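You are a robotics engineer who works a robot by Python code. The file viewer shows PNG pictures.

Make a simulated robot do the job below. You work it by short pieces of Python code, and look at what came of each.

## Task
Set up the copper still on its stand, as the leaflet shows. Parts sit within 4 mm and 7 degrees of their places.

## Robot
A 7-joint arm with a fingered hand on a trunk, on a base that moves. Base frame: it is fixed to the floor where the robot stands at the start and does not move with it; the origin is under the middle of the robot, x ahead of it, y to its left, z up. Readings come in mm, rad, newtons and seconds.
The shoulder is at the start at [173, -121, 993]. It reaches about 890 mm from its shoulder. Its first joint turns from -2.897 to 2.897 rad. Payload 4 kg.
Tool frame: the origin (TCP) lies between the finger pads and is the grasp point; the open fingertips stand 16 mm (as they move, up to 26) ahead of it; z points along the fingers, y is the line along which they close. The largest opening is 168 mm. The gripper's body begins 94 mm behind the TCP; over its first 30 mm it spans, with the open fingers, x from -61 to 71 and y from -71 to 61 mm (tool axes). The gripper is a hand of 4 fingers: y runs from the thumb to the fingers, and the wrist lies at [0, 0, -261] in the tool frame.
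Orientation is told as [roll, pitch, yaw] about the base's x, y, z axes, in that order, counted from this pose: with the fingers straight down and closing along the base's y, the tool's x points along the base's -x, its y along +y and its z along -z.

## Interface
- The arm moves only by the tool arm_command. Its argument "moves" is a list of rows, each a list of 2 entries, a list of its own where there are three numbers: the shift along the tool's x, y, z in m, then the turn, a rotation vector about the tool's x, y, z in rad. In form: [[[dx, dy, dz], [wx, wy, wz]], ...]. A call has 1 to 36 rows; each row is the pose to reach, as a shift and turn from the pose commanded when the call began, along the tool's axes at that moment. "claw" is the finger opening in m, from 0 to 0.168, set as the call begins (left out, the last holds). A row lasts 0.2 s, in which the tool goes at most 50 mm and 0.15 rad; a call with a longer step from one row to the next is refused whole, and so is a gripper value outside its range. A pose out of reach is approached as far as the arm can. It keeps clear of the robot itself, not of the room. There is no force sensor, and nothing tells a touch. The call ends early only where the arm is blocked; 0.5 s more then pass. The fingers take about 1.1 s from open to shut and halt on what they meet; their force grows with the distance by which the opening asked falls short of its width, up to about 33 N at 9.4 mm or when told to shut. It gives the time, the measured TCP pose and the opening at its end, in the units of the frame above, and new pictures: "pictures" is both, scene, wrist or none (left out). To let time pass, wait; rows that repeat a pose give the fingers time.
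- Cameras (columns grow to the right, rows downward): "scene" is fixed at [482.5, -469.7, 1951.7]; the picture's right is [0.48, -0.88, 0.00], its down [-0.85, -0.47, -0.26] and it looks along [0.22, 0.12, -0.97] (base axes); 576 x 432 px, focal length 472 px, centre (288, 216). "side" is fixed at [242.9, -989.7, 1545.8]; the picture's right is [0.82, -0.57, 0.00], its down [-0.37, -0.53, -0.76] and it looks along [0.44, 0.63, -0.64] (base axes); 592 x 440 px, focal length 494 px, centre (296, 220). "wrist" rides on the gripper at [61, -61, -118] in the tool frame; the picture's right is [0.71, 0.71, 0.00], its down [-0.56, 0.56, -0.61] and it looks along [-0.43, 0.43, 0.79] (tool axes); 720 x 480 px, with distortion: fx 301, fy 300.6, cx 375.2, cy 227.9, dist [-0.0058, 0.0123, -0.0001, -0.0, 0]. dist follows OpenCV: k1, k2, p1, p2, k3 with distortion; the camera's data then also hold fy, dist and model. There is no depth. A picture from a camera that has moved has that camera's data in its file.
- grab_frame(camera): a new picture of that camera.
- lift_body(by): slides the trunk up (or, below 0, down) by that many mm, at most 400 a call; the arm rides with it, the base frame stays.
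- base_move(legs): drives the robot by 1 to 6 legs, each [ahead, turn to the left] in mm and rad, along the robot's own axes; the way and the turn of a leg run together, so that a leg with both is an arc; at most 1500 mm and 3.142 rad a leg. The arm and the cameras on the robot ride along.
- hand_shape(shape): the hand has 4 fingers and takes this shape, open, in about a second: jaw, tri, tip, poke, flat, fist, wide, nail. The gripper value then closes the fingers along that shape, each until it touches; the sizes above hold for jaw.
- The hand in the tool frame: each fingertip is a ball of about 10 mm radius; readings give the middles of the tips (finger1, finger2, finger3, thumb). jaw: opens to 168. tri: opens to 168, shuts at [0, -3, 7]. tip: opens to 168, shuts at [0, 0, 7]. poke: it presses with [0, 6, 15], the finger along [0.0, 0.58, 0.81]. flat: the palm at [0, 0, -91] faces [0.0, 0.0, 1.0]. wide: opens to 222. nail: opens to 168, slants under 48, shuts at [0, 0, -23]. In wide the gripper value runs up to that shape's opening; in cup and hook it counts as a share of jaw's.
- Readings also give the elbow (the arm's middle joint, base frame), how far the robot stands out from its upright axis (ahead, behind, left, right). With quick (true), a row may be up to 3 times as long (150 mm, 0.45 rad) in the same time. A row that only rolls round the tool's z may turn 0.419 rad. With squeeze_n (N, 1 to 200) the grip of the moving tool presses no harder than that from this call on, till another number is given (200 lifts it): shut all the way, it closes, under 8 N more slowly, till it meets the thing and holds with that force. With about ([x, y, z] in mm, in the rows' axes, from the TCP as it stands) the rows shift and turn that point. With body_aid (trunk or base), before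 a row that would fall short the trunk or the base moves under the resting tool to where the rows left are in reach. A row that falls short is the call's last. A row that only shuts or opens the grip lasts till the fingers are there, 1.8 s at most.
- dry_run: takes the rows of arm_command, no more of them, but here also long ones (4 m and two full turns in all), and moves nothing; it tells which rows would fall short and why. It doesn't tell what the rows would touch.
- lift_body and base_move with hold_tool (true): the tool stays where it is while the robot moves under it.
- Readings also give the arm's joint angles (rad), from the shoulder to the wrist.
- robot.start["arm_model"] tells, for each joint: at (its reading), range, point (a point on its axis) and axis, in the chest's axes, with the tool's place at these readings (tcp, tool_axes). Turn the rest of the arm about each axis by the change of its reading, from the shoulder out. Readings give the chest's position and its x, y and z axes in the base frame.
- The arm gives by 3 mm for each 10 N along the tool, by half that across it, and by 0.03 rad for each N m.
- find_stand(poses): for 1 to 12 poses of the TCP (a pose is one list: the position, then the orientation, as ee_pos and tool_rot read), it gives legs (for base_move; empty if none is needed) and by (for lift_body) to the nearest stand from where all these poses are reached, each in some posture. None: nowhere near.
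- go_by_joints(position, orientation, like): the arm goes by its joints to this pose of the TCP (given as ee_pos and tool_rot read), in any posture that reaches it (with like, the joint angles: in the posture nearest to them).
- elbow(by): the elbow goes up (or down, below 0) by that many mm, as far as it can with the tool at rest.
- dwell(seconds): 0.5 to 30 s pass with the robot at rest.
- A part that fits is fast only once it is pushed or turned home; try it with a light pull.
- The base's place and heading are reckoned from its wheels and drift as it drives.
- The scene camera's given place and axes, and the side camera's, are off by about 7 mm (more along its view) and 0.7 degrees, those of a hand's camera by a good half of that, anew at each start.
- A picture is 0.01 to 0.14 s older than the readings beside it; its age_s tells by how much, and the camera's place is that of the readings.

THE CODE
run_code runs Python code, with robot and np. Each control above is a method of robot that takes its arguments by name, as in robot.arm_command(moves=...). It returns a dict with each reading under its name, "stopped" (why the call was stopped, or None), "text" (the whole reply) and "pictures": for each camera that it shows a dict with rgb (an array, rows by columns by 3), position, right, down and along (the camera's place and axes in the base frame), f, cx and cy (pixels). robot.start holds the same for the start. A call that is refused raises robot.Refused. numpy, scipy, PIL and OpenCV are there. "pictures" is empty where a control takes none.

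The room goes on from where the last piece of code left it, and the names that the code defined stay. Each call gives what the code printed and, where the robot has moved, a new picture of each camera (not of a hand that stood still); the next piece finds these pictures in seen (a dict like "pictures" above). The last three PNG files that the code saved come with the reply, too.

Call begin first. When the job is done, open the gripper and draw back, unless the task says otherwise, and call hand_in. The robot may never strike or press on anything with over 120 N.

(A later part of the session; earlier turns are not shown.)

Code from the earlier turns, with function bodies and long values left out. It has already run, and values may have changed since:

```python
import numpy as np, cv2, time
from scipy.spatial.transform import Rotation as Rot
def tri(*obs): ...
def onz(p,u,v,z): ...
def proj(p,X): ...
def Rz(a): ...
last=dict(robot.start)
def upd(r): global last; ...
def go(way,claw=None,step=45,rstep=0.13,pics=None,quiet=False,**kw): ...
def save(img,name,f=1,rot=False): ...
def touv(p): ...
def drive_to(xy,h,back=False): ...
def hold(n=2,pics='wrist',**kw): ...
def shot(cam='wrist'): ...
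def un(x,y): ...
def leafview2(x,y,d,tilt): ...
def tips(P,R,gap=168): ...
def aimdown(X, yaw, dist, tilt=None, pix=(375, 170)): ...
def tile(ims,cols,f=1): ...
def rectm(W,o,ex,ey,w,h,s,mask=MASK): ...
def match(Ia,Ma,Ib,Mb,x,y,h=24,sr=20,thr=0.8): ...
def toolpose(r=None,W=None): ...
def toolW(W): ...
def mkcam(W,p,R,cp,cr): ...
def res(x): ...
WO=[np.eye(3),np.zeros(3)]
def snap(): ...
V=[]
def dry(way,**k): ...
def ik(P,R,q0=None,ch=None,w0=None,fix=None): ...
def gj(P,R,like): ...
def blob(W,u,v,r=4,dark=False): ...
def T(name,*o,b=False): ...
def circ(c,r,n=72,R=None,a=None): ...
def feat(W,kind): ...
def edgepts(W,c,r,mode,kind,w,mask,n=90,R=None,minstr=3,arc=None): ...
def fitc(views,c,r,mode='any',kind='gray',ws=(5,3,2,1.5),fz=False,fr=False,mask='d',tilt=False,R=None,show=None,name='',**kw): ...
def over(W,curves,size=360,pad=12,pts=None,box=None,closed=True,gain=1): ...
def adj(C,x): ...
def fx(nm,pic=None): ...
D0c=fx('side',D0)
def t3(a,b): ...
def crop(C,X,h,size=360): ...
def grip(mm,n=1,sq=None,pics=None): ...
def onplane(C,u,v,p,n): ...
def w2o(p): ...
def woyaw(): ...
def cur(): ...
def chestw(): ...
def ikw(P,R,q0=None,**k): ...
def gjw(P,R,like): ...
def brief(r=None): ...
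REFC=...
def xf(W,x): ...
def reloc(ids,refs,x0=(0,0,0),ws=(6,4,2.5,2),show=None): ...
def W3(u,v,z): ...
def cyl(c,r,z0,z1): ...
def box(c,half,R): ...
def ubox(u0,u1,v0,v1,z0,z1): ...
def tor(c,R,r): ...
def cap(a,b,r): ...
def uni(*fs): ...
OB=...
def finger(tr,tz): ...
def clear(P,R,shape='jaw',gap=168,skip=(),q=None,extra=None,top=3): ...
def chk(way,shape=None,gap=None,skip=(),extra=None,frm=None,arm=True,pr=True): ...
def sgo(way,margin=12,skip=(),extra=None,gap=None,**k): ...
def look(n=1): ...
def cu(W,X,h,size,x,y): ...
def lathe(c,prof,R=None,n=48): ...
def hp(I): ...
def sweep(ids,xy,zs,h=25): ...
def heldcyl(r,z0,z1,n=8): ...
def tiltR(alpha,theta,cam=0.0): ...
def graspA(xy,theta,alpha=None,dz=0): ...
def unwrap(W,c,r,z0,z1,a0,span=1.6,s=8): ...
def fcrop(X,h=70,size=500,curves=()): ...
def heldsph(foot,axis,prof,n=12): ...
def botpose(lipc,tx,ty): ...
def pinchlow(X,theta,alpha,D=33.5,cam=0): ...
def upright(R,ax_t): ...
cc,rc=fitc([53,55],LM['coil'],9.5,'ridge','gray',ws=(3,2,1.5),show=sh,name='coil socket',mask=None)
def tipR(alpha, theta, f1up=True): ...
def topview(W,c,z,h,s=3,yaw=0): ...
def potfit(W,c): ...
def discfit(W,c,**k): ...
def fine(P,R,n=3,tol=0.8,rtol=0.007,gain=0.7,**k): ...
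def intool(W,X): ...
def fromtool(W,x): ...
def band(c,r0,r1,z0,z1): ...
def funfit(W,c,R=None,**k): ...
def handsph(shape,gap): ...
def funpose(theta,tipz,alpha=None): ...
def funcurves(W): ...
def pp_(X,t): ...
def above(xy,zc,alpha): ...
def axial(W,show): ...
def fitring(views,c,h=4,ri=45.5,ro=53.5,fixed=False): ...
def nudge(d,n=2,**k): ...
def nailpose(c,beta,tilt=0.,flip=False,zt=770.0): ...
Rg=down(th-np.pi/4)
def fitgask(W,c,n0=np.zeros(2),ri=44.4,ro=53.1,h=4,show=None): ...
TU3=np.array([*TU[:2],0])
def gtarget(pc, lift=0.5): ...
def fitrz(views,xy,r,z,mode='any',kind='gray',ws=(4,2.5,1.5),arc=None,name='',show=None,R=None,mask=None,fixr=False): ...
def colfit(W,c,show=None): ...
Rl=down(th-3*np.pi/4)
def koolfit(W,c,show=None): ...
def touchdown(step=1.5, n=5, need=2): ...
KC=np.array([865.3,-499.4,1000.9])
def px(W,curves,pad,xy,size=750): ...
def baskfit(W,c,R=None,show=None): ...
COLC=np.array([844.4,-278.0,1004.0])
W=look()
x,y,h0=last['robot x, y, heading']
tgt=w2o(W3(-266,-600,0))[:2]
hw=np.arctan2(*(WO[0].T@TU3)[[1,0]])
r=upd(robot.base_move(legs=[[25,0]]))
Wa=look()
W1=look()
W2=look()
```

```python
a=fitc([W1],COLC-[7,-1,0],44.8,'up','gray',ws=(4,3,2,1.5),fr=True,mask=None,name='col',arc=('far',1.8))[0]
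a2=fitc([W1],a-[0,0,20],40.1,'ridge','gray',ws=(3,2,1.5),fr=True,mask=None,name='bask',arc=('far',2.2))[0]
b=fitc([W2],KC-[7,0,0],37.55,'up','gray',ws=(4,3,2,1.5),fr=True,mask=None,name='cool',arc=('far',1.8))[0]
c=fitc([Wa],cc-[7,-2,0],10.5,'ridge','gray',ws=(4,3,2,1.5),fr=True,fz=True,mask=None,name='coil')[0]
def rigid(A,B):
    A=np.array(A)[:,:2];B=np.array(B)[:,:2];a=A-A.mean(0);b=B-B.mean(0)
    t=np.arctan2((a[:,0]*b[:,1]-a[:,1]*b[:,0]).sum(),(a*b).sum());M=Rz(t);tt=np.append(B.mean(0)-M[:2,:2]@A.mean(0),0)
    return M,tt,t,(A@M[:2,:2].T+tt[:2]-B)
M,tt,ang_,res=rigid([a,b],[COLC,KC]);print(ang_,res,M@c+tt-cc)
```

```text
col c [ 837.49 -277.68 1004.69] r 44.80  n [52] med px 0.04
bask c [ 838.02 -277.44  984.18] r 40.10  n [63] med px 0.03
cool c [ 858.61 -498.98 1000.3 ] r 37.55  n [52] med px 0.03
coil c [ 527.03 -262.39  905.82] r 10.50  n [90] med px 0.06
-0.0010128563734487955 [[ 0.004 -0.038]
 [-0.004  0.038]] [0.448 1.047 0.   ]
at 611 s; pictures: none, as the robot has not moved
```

```python
def applyT(M,t,ids):
    WO[0],WO[1]=M@WO[0],M@WO[1]+t
    for i in ids:
        o=dict(V[i])
        for k in('right','down','along'): o[k]=M@V[i][k]
        o['position']=M@V[i]['position']+t;o['tp']=M@V[i]['tp']+t;o['tR']=M@V[i]['tR'];V[i]=o
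applyT(M,tt,[153,154,155])
grip(70,1)
cc2=np.array([534,-262.5,905.8])
way=[(np.array([700,-350,1075]),Rg),(np.array([540,-262,1020]),Rg),(cc2+[0,0,40],Rg,25)]
sgo(way)
Wk1=look()
sgo([(cc2+[0,0,40],Rl)])
Wk2=look()
C=fx('side');u=proj(C,cc2-[0,0,60])[0]
save(np.hstack([over(w,[circ(cc2,10.5)],size=600,pad=60) for w in (Wk1,Wk2)]),'a.png')
C=D0c;u=proj(C,cc2-[0,0,60])[0]
save(np.hstack([over(C,[],size=700,box=(*u,42)),over(C,lathe(cc2,[(12,0),(12,-25),(34,-35),(34,-115)]),size=700,box=(*u,42))]),'b.png')
```

```text
clear [(34.3, 'coil', 'tip4'), (56.4, 'cooler', 'tip4'), (73.6, 'column', 'tip2'), (102.4, 'ring', 'tip4')] ikerr 0.0
t 616.4 W [ 536.4 -262.6  948.9] rpy [-0.003  0.    -0.688] gap 70.8 q [0.654, -1.541, -0.29, 2.58, -0.002, 0.852, 0.106] chestz 1108.2 stop None
clear [(35.1, 'coil', 'tip3'), (107.5, 'thermo', 'tip3'), (138.8, 'rack', 'tip1'), (168.8, 'table', 'tip1')] ikerr 0.0
t 619.8 W [ 532.2 -263.1  943.5] rpy [-0.001 -0.    -2.256] gap 70.8 q [1.107, -1.95, -0.003, 2.314, 0.0, 0.833, 1.63] chestz 1108.3 stop None
at 620 s; pictures: scene, wrist, side, a.png, b.png
```

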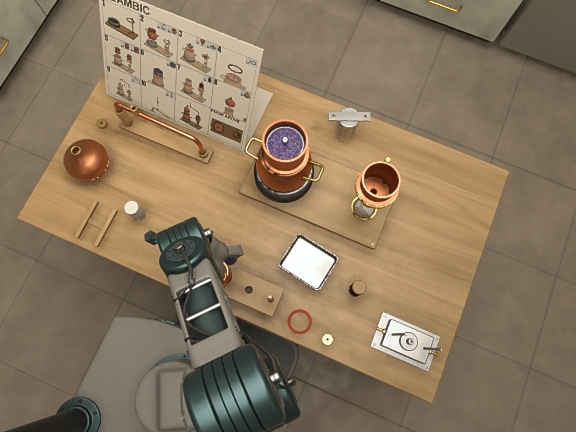

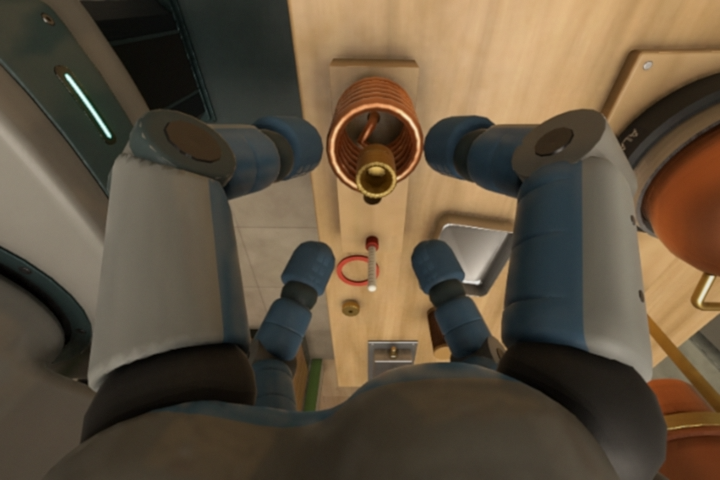

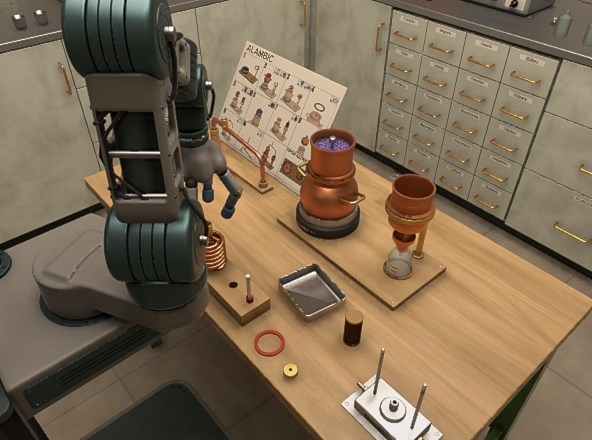

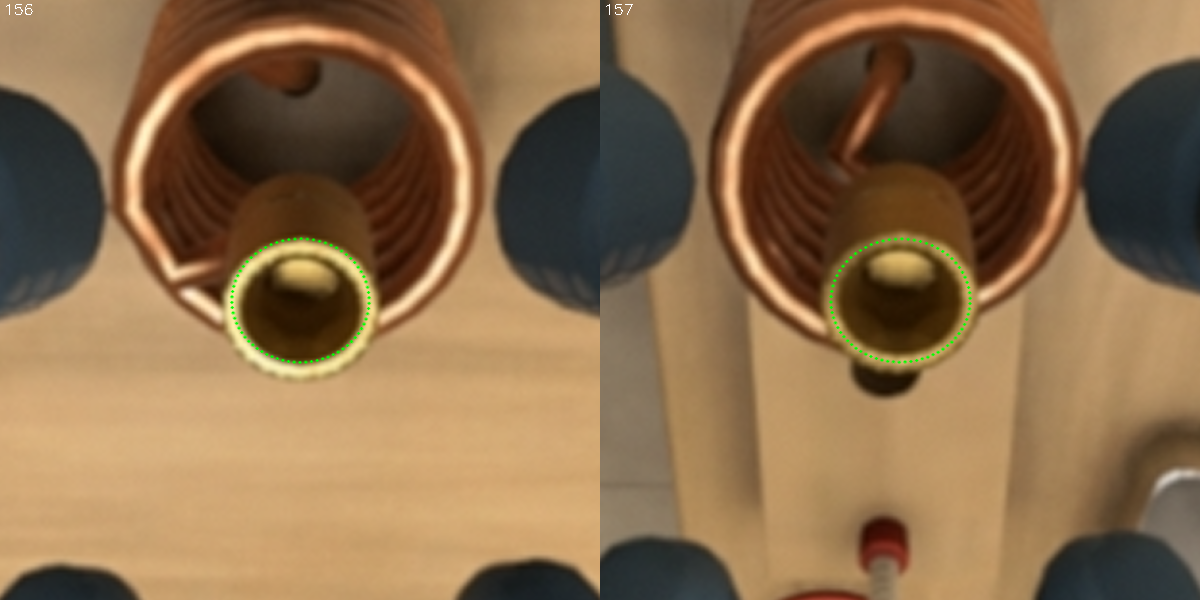

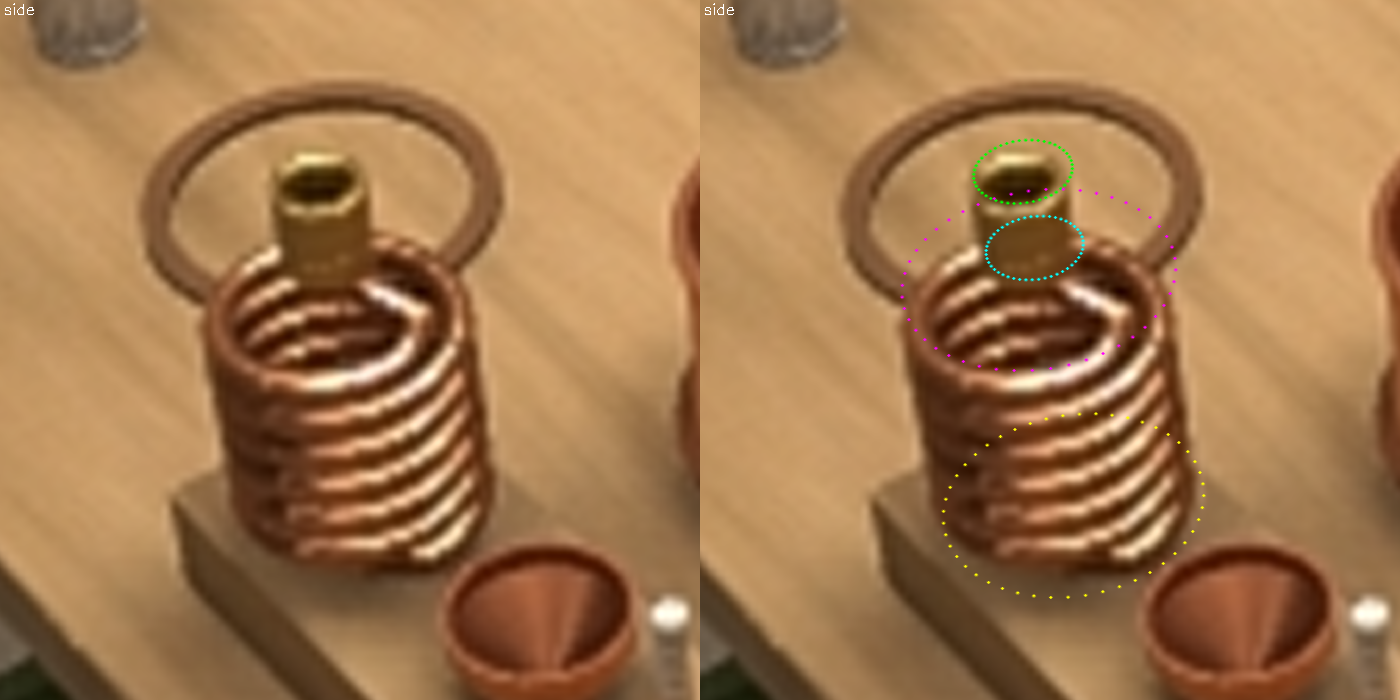

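```python
sh=[]
s1,sr1=fitc([156,157],cc2+[1,0,0],9.3,'up','gray',ws=(3,2,1.5),mask=None,name='sock in',show=sh)
s2,sr2=fitc([156,157],s1,10.5,'ridge','gray',ws=(2,1.5),mask=None,name='sock mid')
s3,sr3=fitc([156,157],s1,11.8,'dn','gray',ws=(2,1.5),mask=None,name='sock out',arc=('near',1.3))
fitrz([156,157],s1[:2],11.8,880,'any',arc=('near',1.0),name='sock bottom',ws=(4,3,1.5),show=sh,fixr=True)
fitrz([156,157],s1[:2],7.3,885,'dn',arc=('far',1.0),name='bore floor',ws=(5,3,1.5),show=sh,fixr=True)
uh1=px(Wk1,[circ(cc2,10.5)],60,(297,73),600);uh2=px(Wk2,[circ(cc2,10.5)],60,(890-600,62),600)
print(tri((Wk1,*uh1),(Wk2,*uh2)), onz(Wk2,*uh2,790.3) if True else '')
save(tile([cv2.resize(s,(400,400)) for s in sh],3),'a.png')
```

```text
sock in c [ 533.87 -261.64  907.3 ] r 9.35  n [68, 90] med px 0.22
sock mid c [ 533.93 -261.67  907.31] r 10.37  n [65, 90] med px 0.21
sock out c [ 534.08 -261.83  909.07] r 12.05  n [33, 37] med px 0.26
sock bottom r 11.80 z 883.24 [28, 28] med 0.37
bore floor r 7.30 z 887.02 [17, 25] med 0.36
(array([ 533.178, -262.41 ,  796.403]), [0.5, 0.5]) [ 533.018 -264.043  790.3  ]
at 620 s; pictures: a.png
```

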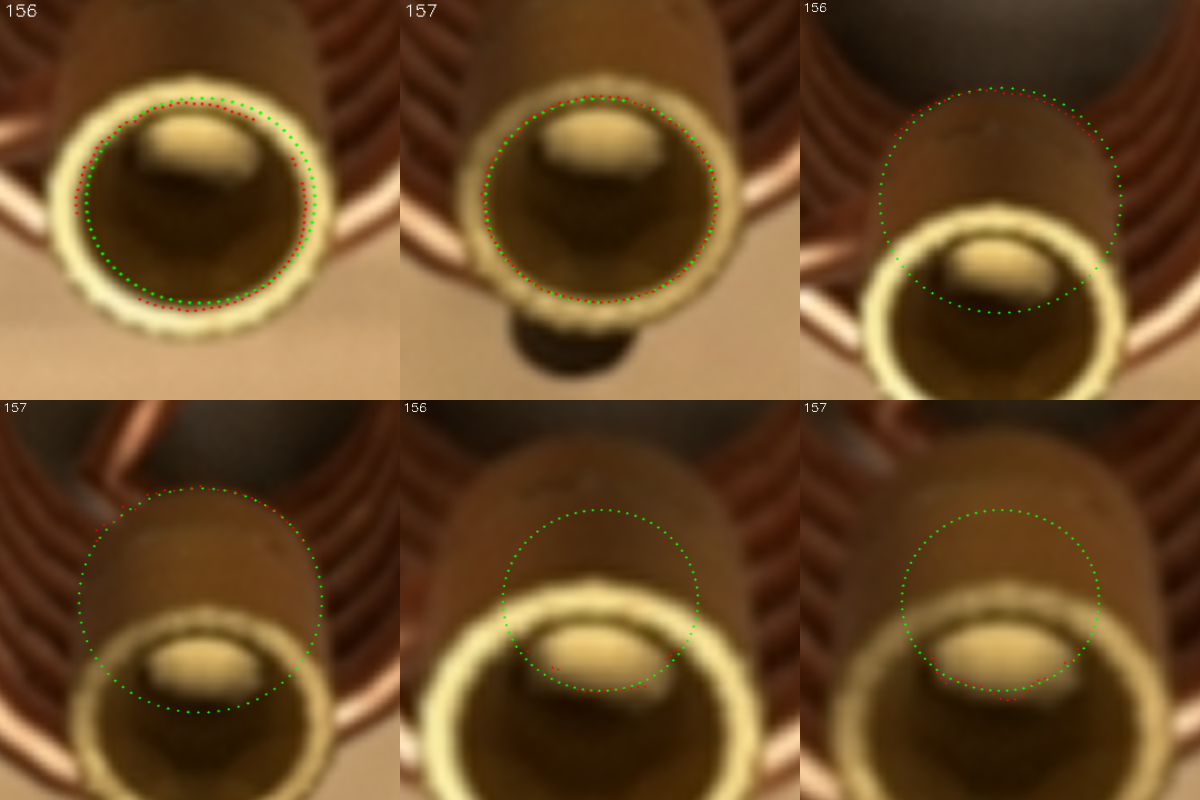

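```python
cs=np.array([533.9,-261.8,907.0])
OB['coil']=uni(cyl(cs,34,790,872),cyl(cs,11.8,870,907))
grip(44,1,sq=14)
Pg=cs-[0,0,5]
go([(Pg+[0,0,28],Rl,10),(Pg+[0,0,28],Rl,10)])
fine(Pg+[0,0,28],Rl,n=2)
sgo([(Pg,Rl,7),(Pg,Rl,7)],margin=3)
fine(Pg,Rl,n=2)
Wg0=look()
s=fitc([Wg0],cs,9.35,'up','gray',ws=(3,2,1.5),fz=True,mask=None,name='sock in')[0];print(intool(Wg0,s))
grip(0,3,sq=14)
print(last['fingertips'],last['finger_gap'])
Wg1=look()
s=fitc([Wg1],cs,9.35,'up','gray',ws=(3,2,1.5),fz=True,mask=None,name='sock in')[0];print(intool(Wg1,s))
save(np.hstack([over(w,lathe(cs,[(9.35,0),(33,-112),(30,-42)]),size=750,box=(372,165,85)) for w in (Wg0,Wg1)]),'a.png')
```

```text
t 622.3 W [ 535.2 -261.   930.4] rpy [-0.002  0.    -2.254] gap 44.9 q [1.101, -1.937, 0.035, 2.328, -0.002, 0.778, 1.621] chestz 1108.5 stop None
fine err [ 0.4 -0.3 -1.1] [ 0.  1. -0.] gap 44.9 n 1
clear [(10.4, 'coil', 'tip4'), (95.0, 'rack', 'tip1'), (109.4, 'thermo', 'tip3'), (125.0, 'table', 'tip1')] ikerr 0.0
t 624.4 W [ 533.7 -261.5  902.9] rpy [-0.001 -0.001 -2.256] gap 44.9 q [1.093, -1.932, 0.105, 2.365, -0.002, 0.672, 1.627] chestz 1108.5 stop None
fine err [-0.2  0.2 -0.7] [ 0.  1. -0.] gap 44.9 n 1
sock in c [ 533.53 -261.35  907.  ] r 9.36  n [84] med px 0.19
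[ 0.238 -0.215 -5.44 ]
[[18.4, 0.5, 6.7], [0.3, 19.1, 6.8], [-18.9, -0.6, 6.5], [-0.1, -18.1, 6.1]] 19.3
sock in c [ 534.19 -262.15  907.  ] r 9.13  n [80] med px 0.25
[ 0.071  0.889 -5.472]
at 628 s; pictures: scene, wrist, side, a.png
```

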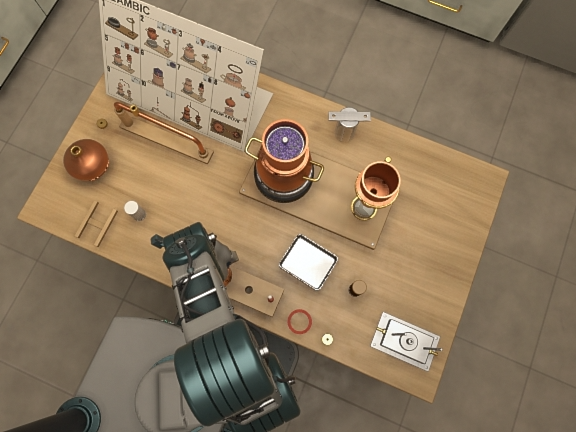

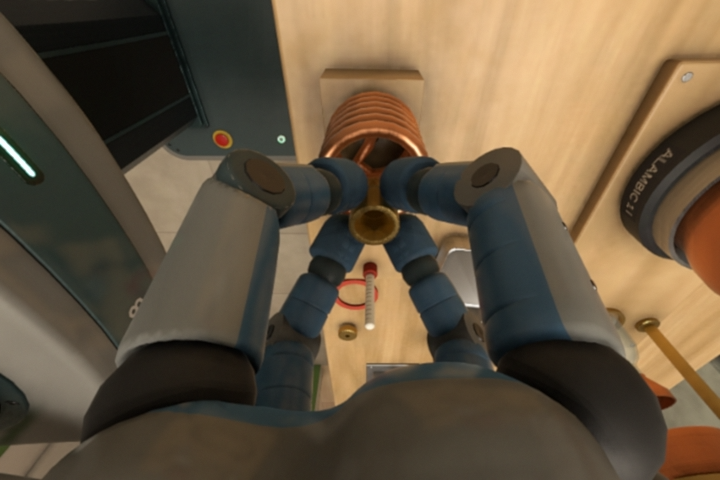

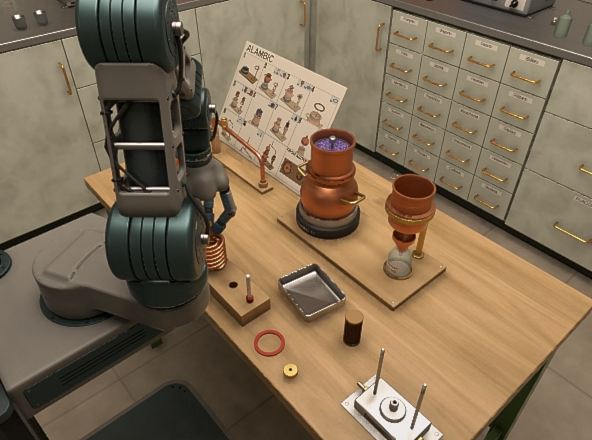

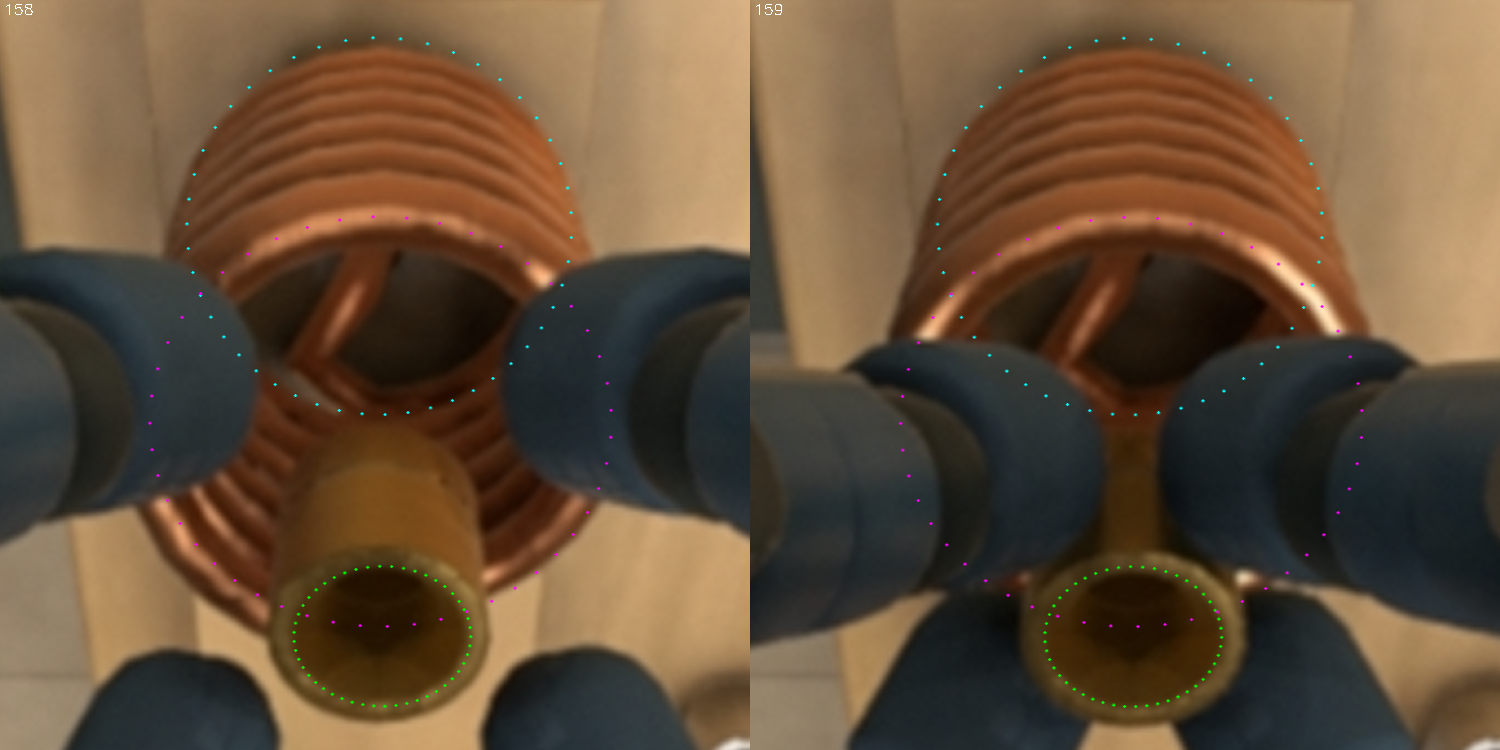

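```python
OB.pop('coil',None);REFC.pop('coil',None)
p,R=cur()
go([(p+[0,0,40],R,4),(p+[0,0,70],R,10),(p+[0,0,70],R,10)])
W=look()
print(last['fingertips'],last['finger_gap'])
def shift(Wa,Wb,box):
    x0,y0,x1,y1=box;g=lambda W:cv2.GaussianBlur(W['rgb'].astype(np.float32).mean(2),(0,0),.7)
    A=g(Wa);B=g(Wb);hp=lambda I:I-cv2.GaussianBlur(I,(0,0),4)
    T=hp(A)[y0:y1,x0:x1];m=10;r=cv2.matchTemplate(hp(B)[y0-m:y1+m,x0-m:x1+m],T,cv2.TM_CCOEFF_NORMED);j,i=np.unravel_index(r.argmax(),r.shape)
    f=lambda a,b,c:.5*(a-c)/(a-2*b+c)
    return np.array([i-m+(f(*r[j,i-1:i+2]) if 0<i<2*m else 0),j-m+(f(*r[j-1:j+2,i]) if 0<j<2*m else 0),r.max()]).round(2)
print(shift(Wg1,W,(345,97,402,130)),shift(Wg1,W,(352,205,396,243)))
C=fx('side');c=fromtool(W,[0,0.4,-5.4]);u=proj(C,c-[0,0,90])[0]
save(np.hstack([over(W,lathe(c,[(9.35,0),(33,-112),(30,-42)]),size=750,box=(372,165,85)),over(C,lathe(c,[(12,0),(4,-117),(4,-145)]),size=750,box=(*u,50))]),'a.png')
```

```text
t 630.9 W [ 534.2 -260.9  971.4] rpy [-0.001  0.001 -2.254] gap 18.1 q [1.084, -1.927, -0.077, 2.279, -0.002, 0.937, 1.627] chestz 1108.5 stop None
[[18.4, 0.5, 6.7], [0.3, 19.1, 6.8], [-18.9, -0.6, 6.5], [0.2, -18.5, 6.3]] 18.1
[ 0.38 -0.07  0.93] [0.07 0.04 0.96]
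at 631 s; pictures: scene, wrist, side, a.png
```

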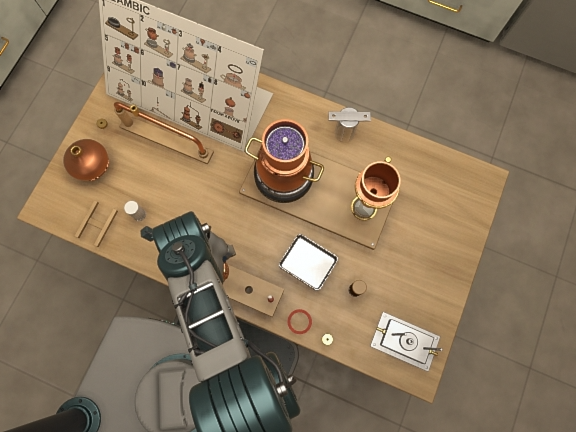

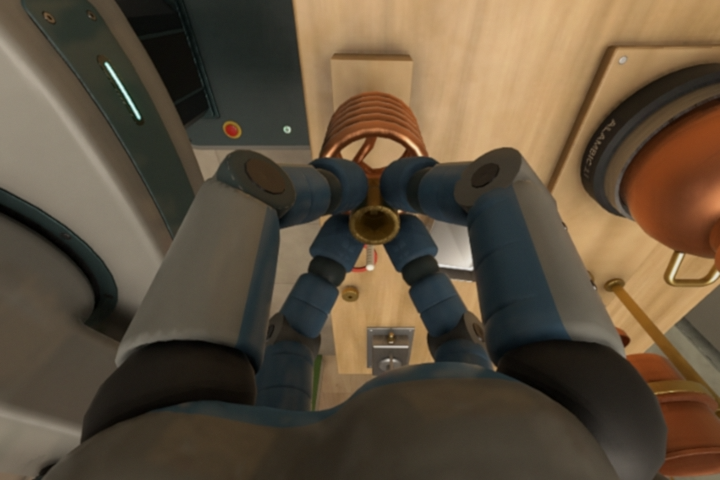

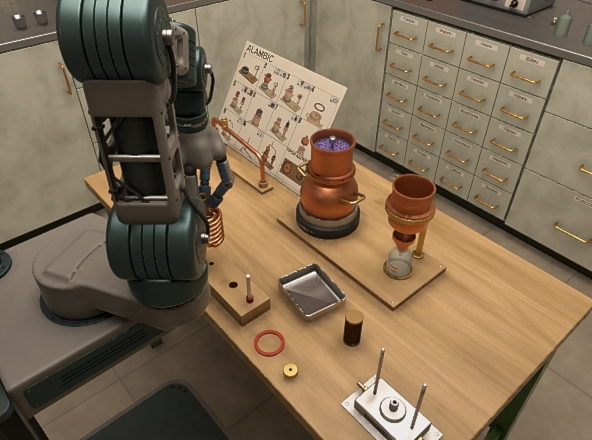

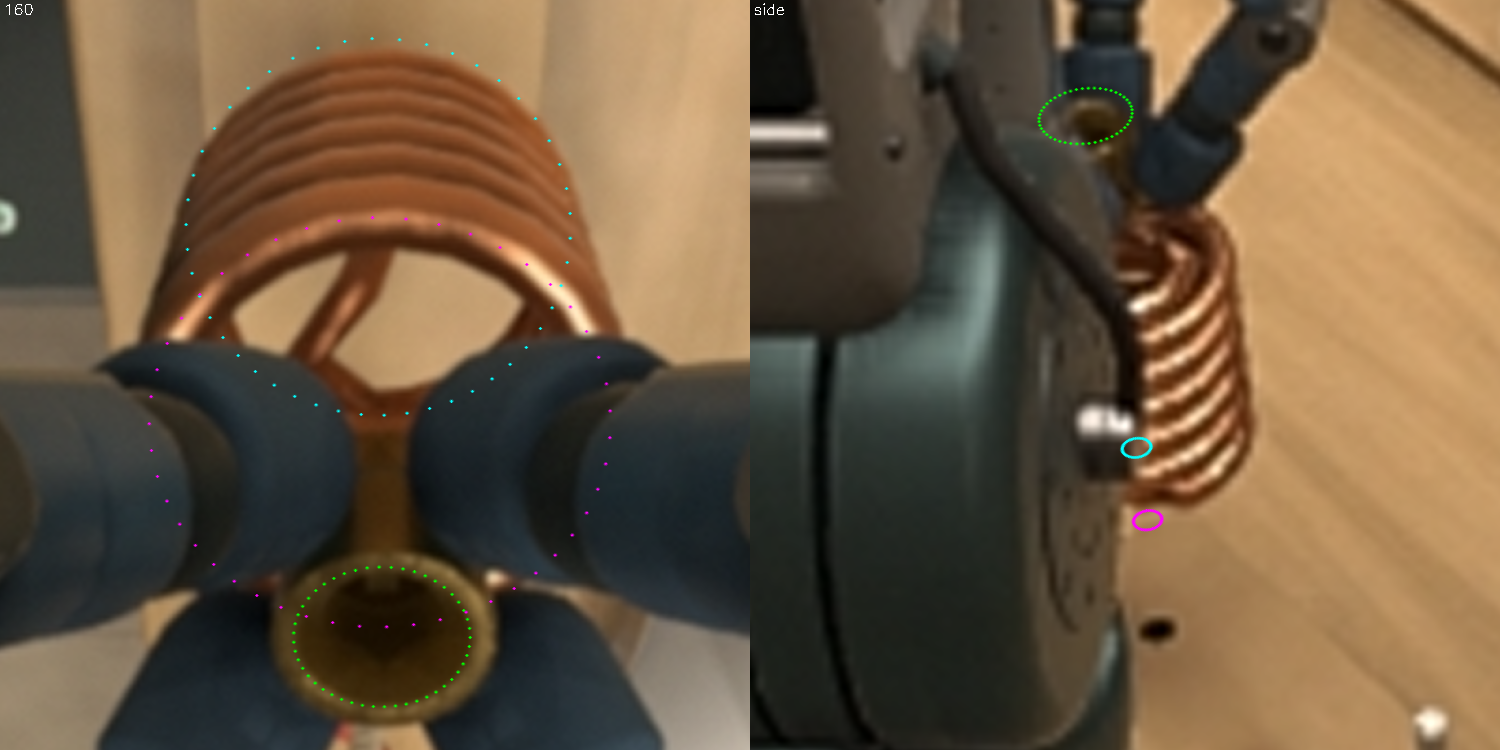

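```python
st=np.array([0.1,0.5,-5.4])
QS=heldsph(st,np.array([0,0,1.]),[(34,40),(34,65),(34,90),(34,117),(5,130),(5,147)],n=16)
Pa=KC+[0,0,147+15]-Rl@st
way=[(np.array([560,-270,1060]),Rl,25),(np.array([720,-430,Pa[2]]),Rl,25),(Pa,Rl,20),(Pa,Rl,20)]
sgo(way,extra=QS,skip=('table',))
W=look()
print(shift(Wg1,W,(345,97,402,130)),shift(Wg1,W,(352,205,396,243)))
C=fx('side');c=fromtool(W,st);u=proj(C,c-[0,0,110])[0]
save(np.hstack([over(W,lathe(KC,[(37.55,0),(41,0),(8.2,-87)]),size=750,box=(372,120,85)),over(C,lathe(c,[(12,0),(33,-117),(4,-145)])+lathe(KC,[(41,0)]),size=750,box=(*u,50))]),'a.png')
```

```text
clear [(12.9, 'cooler', 'held'), (45.5, 'rack', 'held'), (58.9, 'ring', 'held'), (103.0, 'thermo', 'held')] ikerr 0.0
t 637.0 W [ 865.1 -498.1 1158.7] rpy [-0.001  0.    -2.253] gap 18.2 q [0.55, -0.253, 0.569, 0.738, 0.0, 1.834, 0.487] chestz 1108.5 stop None
[0.73 0.03 0.77] [-0.16 -0.38  0.86]
at 638 s; pictures: scene, wrist, side, a.png
```

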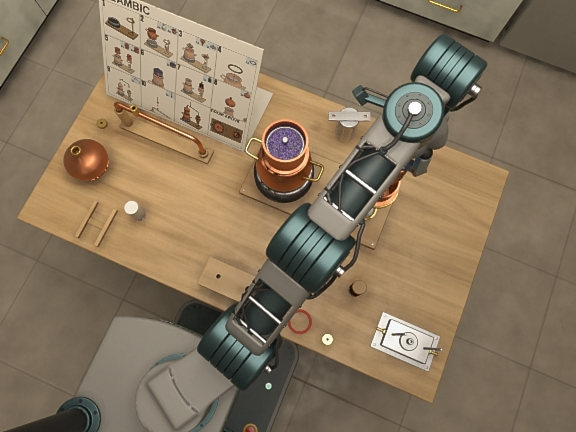

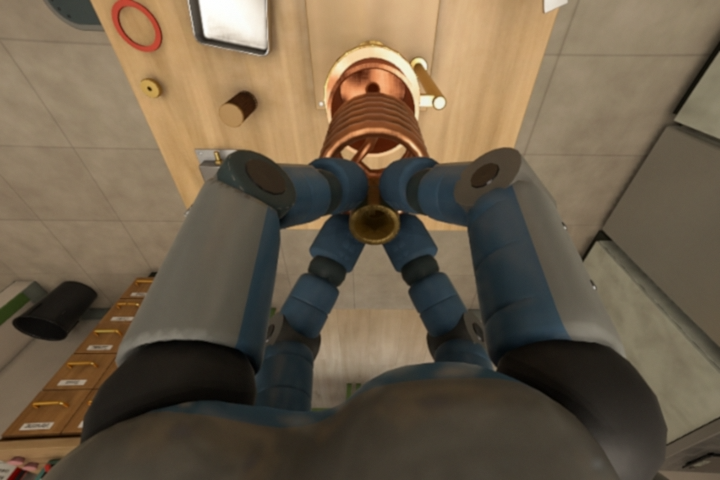

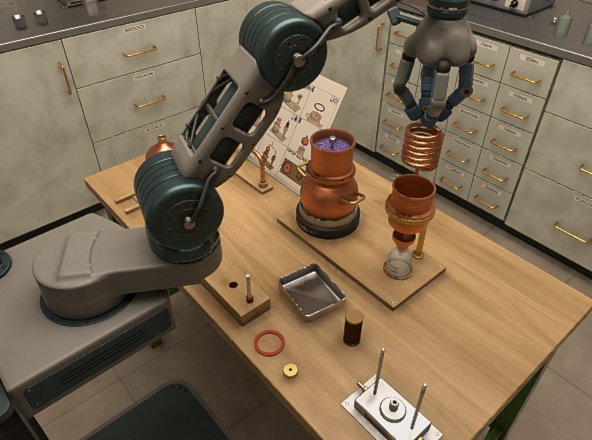

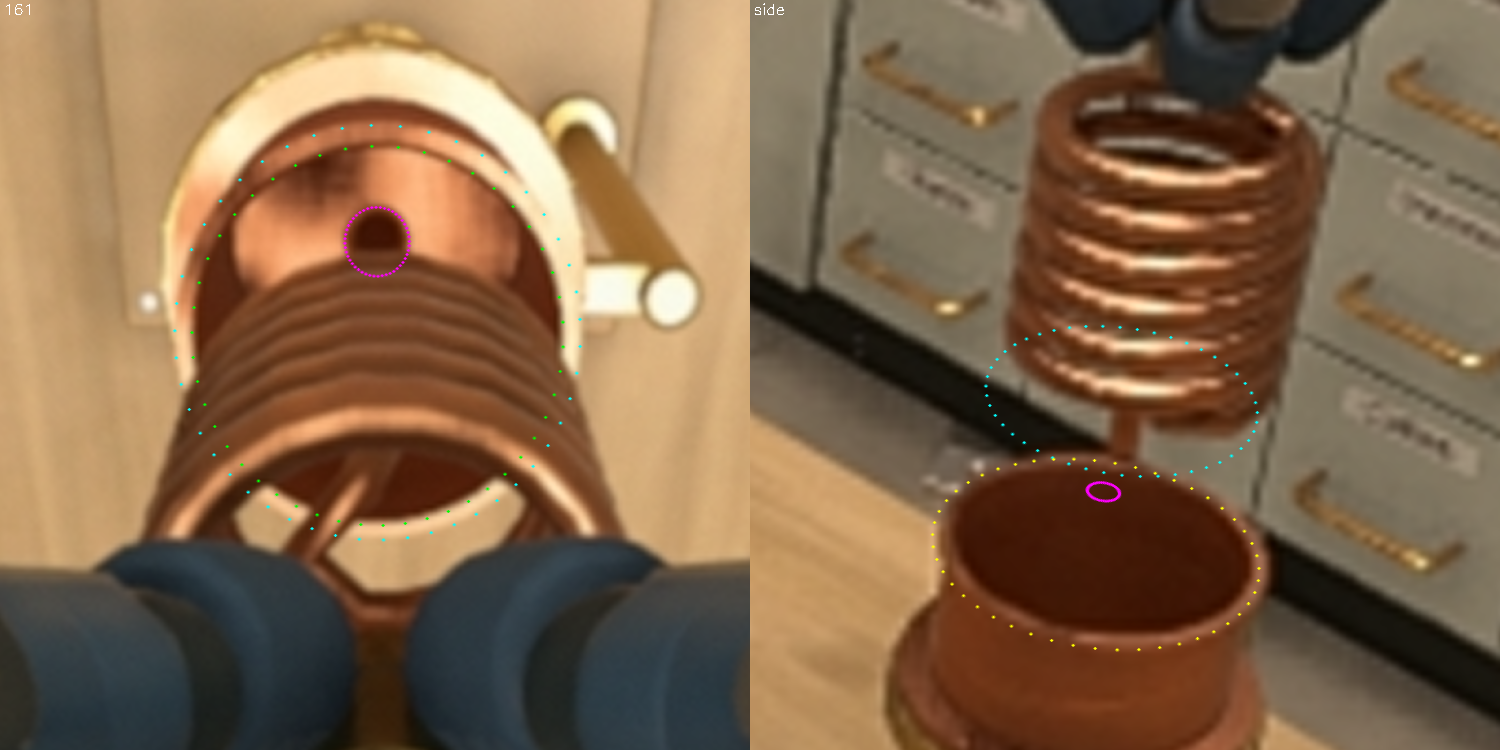

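```python
Pf=np.array([KC[0],KC[1],914+117.])-Rl@st
def stage(dz,step,R):
    go([(Pf+[0,0,dz],R,step),(Pf+[0,0,dz],R,step)],quiet=True)
    W=snap();e=cur()[0]-Pf-[0,0,dz];print(dz,'err',e.round(1),'rot',(Rot.from_matrix(cur()[1]@R.T).as_rotvec()*1000).round(),last['stopped']);return W,e
W,e=stage(100,12,Rl)
fine(Pf+[0,0,100],Rl,n=2)
for dz,stp in ((75,5),(30,6)):
    W,e=stage(dz,stp,Rl);s=shift(Wg1,W,(345,97,402,130)),shift(Wg1,W,(352,205,396,243));print(s)
    if e[2]>1.8: break
c1=fitc([W],KC,37.55,'any','gray',ws=(3,2,1.5),fr=True,fz=True,mask=None,name='cool in',arc=('near',1.0))[0];print(intool(W,c1))
save(over(W,lathe(KC,[(37.55,0),(41,0)]),size=900,box=(372,165,95)),'a.png')
```

```text
100 err [ 0.5 -0.2  0.6] rot [0. 0. 2.] None
fine err [ 0.5 -0.2  0.6] [0. 0. 2.] gap 18.1 n 0
75 err [-0.8  0.6 -0.1] rot [-1. -0.  2.] None
(array([0.47, 0.04, 0.79]), array([-0.05, -0.79,  0.85]))
30 err [ 0.5 -1.5 -0.1] rot [0. 1. 2.] None
(array([-0.38, -0.45,  0.5 ]), array([ 0.06, -0.78,  0.87]))
cool in c [ 866.32 -500.3  1000.9 ] r 37.55  n [28] med px 0.27
[ 0.767  0.308 54.451]
at 643 s; pictures: scene, wrist, side, a.png
```

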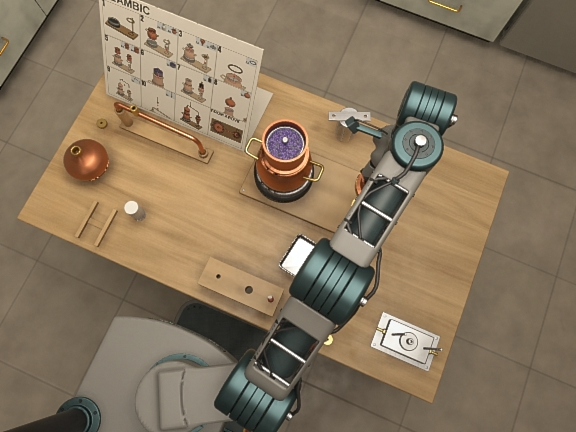

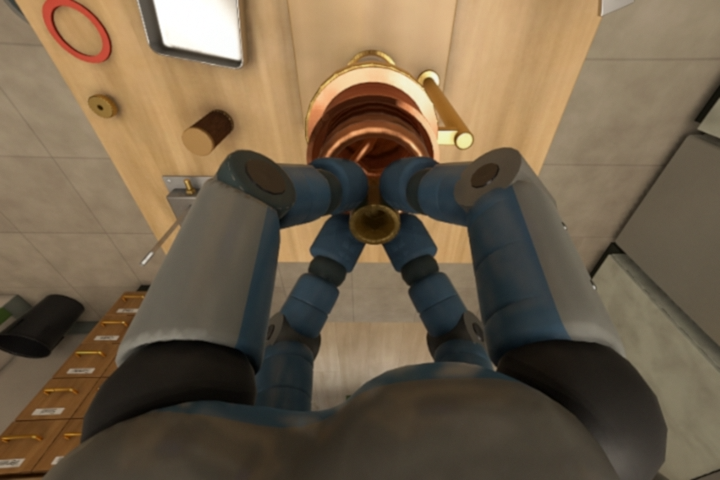

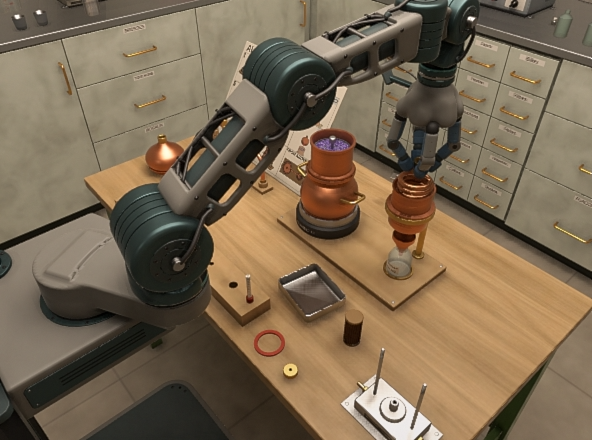

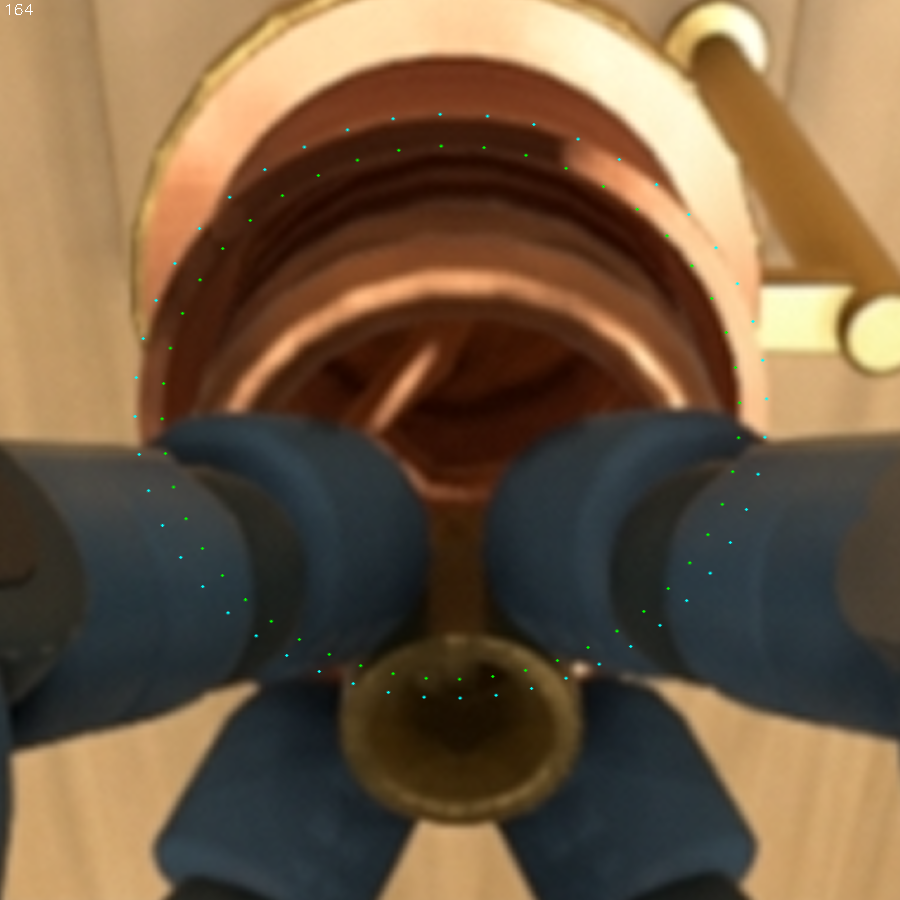

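```python
Pf[:2]=(np.array([865.8,-499.9,0])-Rl@st)[:2]
for dz,stp in ((18,3),(10,3),(3,3)):
    W,e=stage(dz,stp,Rl);s=shift(Wg1,W,(352,205,396,243));print(s,last['fingertips'])
    if e[2]>1.8 or abs(s[1])>2: break
save(over(W,lathe(KC,[(37.55,0),(41,0)]),size=900,box=(372,185,105)),'a.png')
C=fx('side');u=proj(C,KC-[0,0,70])[0]
save(over(C,[],size=750,box=(*u,50)),'b.png')
```

```text
18 err [-0.1 -0.3 -0. ] rot [-0. -1. -7.] None
[ 0.1  -0.86  0.88] [[18.4, 0.5, 6.7], [0.3, 19.1, 6.8], [-18.5, -0.1, 6.0], [-0.3, -17.6, 6.1]]
10 err [0.3 0.7 0.4] rot [-7. -3.  2.] None
[ 0.11 -0.85  0.9 ] [[18.4, 0.5, 6.7], [0.3, 19.1, 6.8], [-18.5, -0.1, 6.0], [-0.3, -17.6, 6.1]]
3 err [ 0.3  0.1 -0.6] rot [1. 2. 1.] None
[ 0.1  -0.79  0.88] [[18.4, 0.5, 6.7], [0.3, 19.1, 6.8], [-18.5, -0.1, 6.0], [-0.3, -17.6, 6.1]]
at 648 s; pictures: scene, wrist, side, a.png, b.png
```

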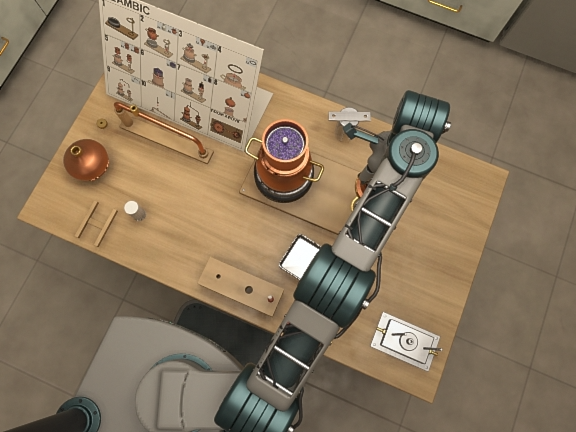

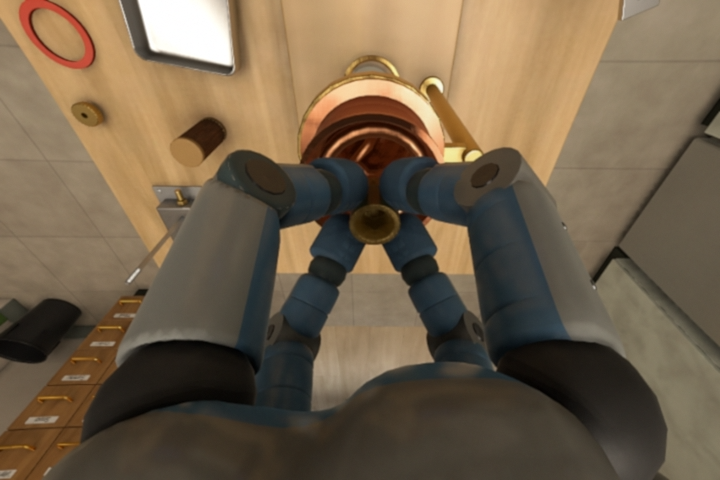

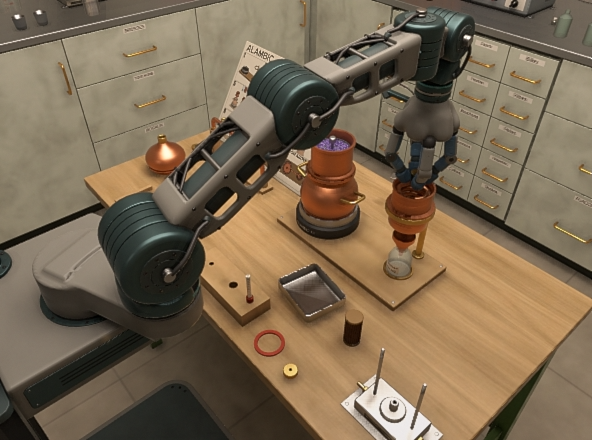

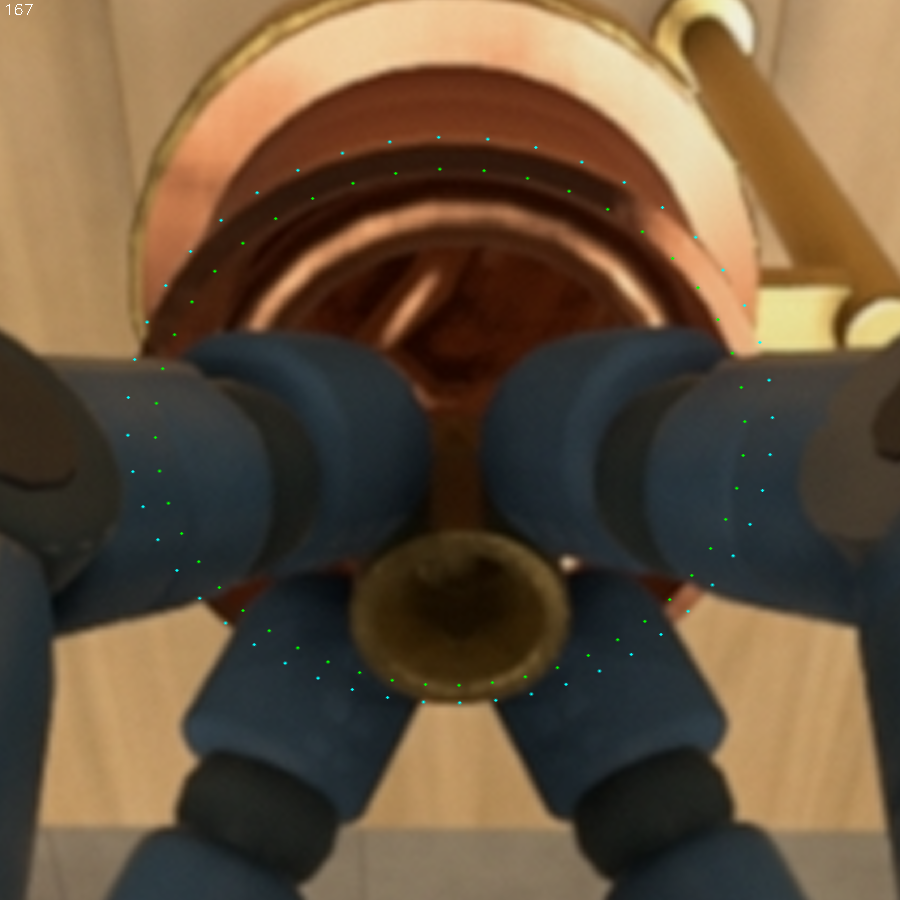

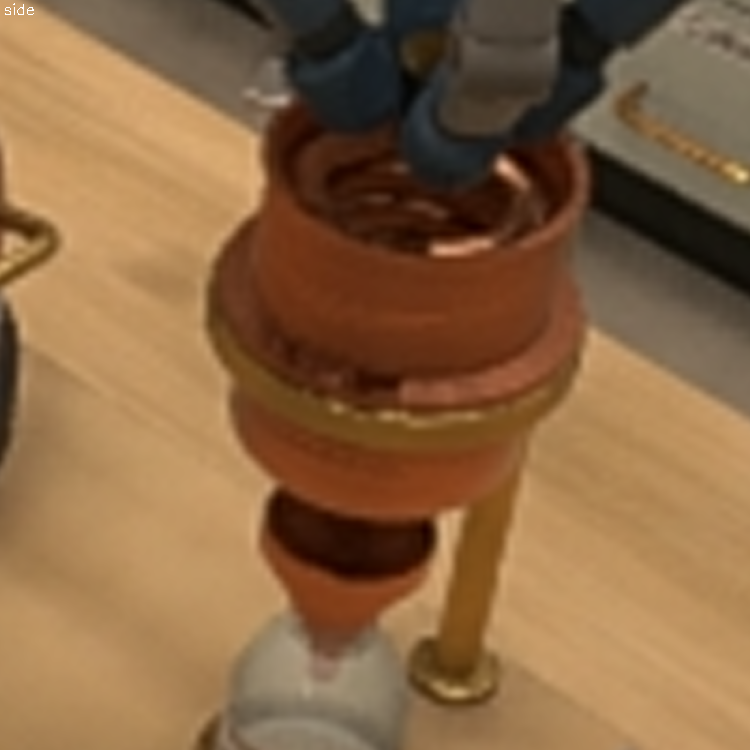

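```python
z0=cur()[0][2]
for i in range(6):
    nudge([0,0,-1.5],2);W=snap();s=shift(Wg1,W,(352,205,396,243))
    lag=(i+1)*1.5-(z0-cur()[0][2]);print('z',cur()[0][2].round(1),'lag',round(lag,2),s)
    if lag>2 or s[1]>1: break
if lag>2 or s[1]>1:
    nudge([0,0,max(lag-1,0)],2)
    grip(40,3)
    p,R=cur();go([(p+[0,0,40],R,10)]);grip(80,1)
    W=look()
    sk=fitc([W],np.array([865.8,-499.9,1031]),9.35,'up','gray',ws=(3,2,1.5),fr=True,mask=None,name='sock in')[0]
    sk2=fitc([W],sk,10.4,'ridge','gray',ws=(2,1.5),fr=True,mask=None,name='sock mid')[0]
    c1=fitc([W],KC,37.55,'up','gray',ws=(3,2,1.5),fr=True,mask=None,name='cool in',arc=('far',2))[0]
    save(over(W,lathe(c1,[(37.55,0),(41,0)])+[circ(sk,9.35)],size=900,pad=20),'a.png')
```

```text
z 1026.0 lag -0.43 [-0.02 -0.69  0.86]
z 1024.6 lag -0.37 [-0.08 -0.58  0.83]
z 1023.9 lag 0.41 [-0.25 -0.69  0.85]
z 1022.2 lag 0.2 [-0.38 -0.63  0.8 ]
z 1021.5 lag 1.04 [ 0.02 -0.18  0.79]
z 1021.4 lag 2.4 [-0.   0.   0.8]
t 657.0 W [ 865.5 -499.7 1060.1] rpy [ 0.     0.001 -2.252] gap 40.6 q [1.023, -0.838, 0.693, 0.883, -0.188, 1.564, 0.784] chestz 1108.5 stop None
sock in c [ 866.13 -501.72 1031.02] r 9.35  n [47] med px 0.43
sock mid c [ 866.5  -502.14 1028.75] r 10.40  n [29] med px 0.43
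cool in c [ 865.56 -499.97  999.91] r 37.55  n [57] med px 0.08
at 658 s; pictures: scene, wrist, side, a.png
```

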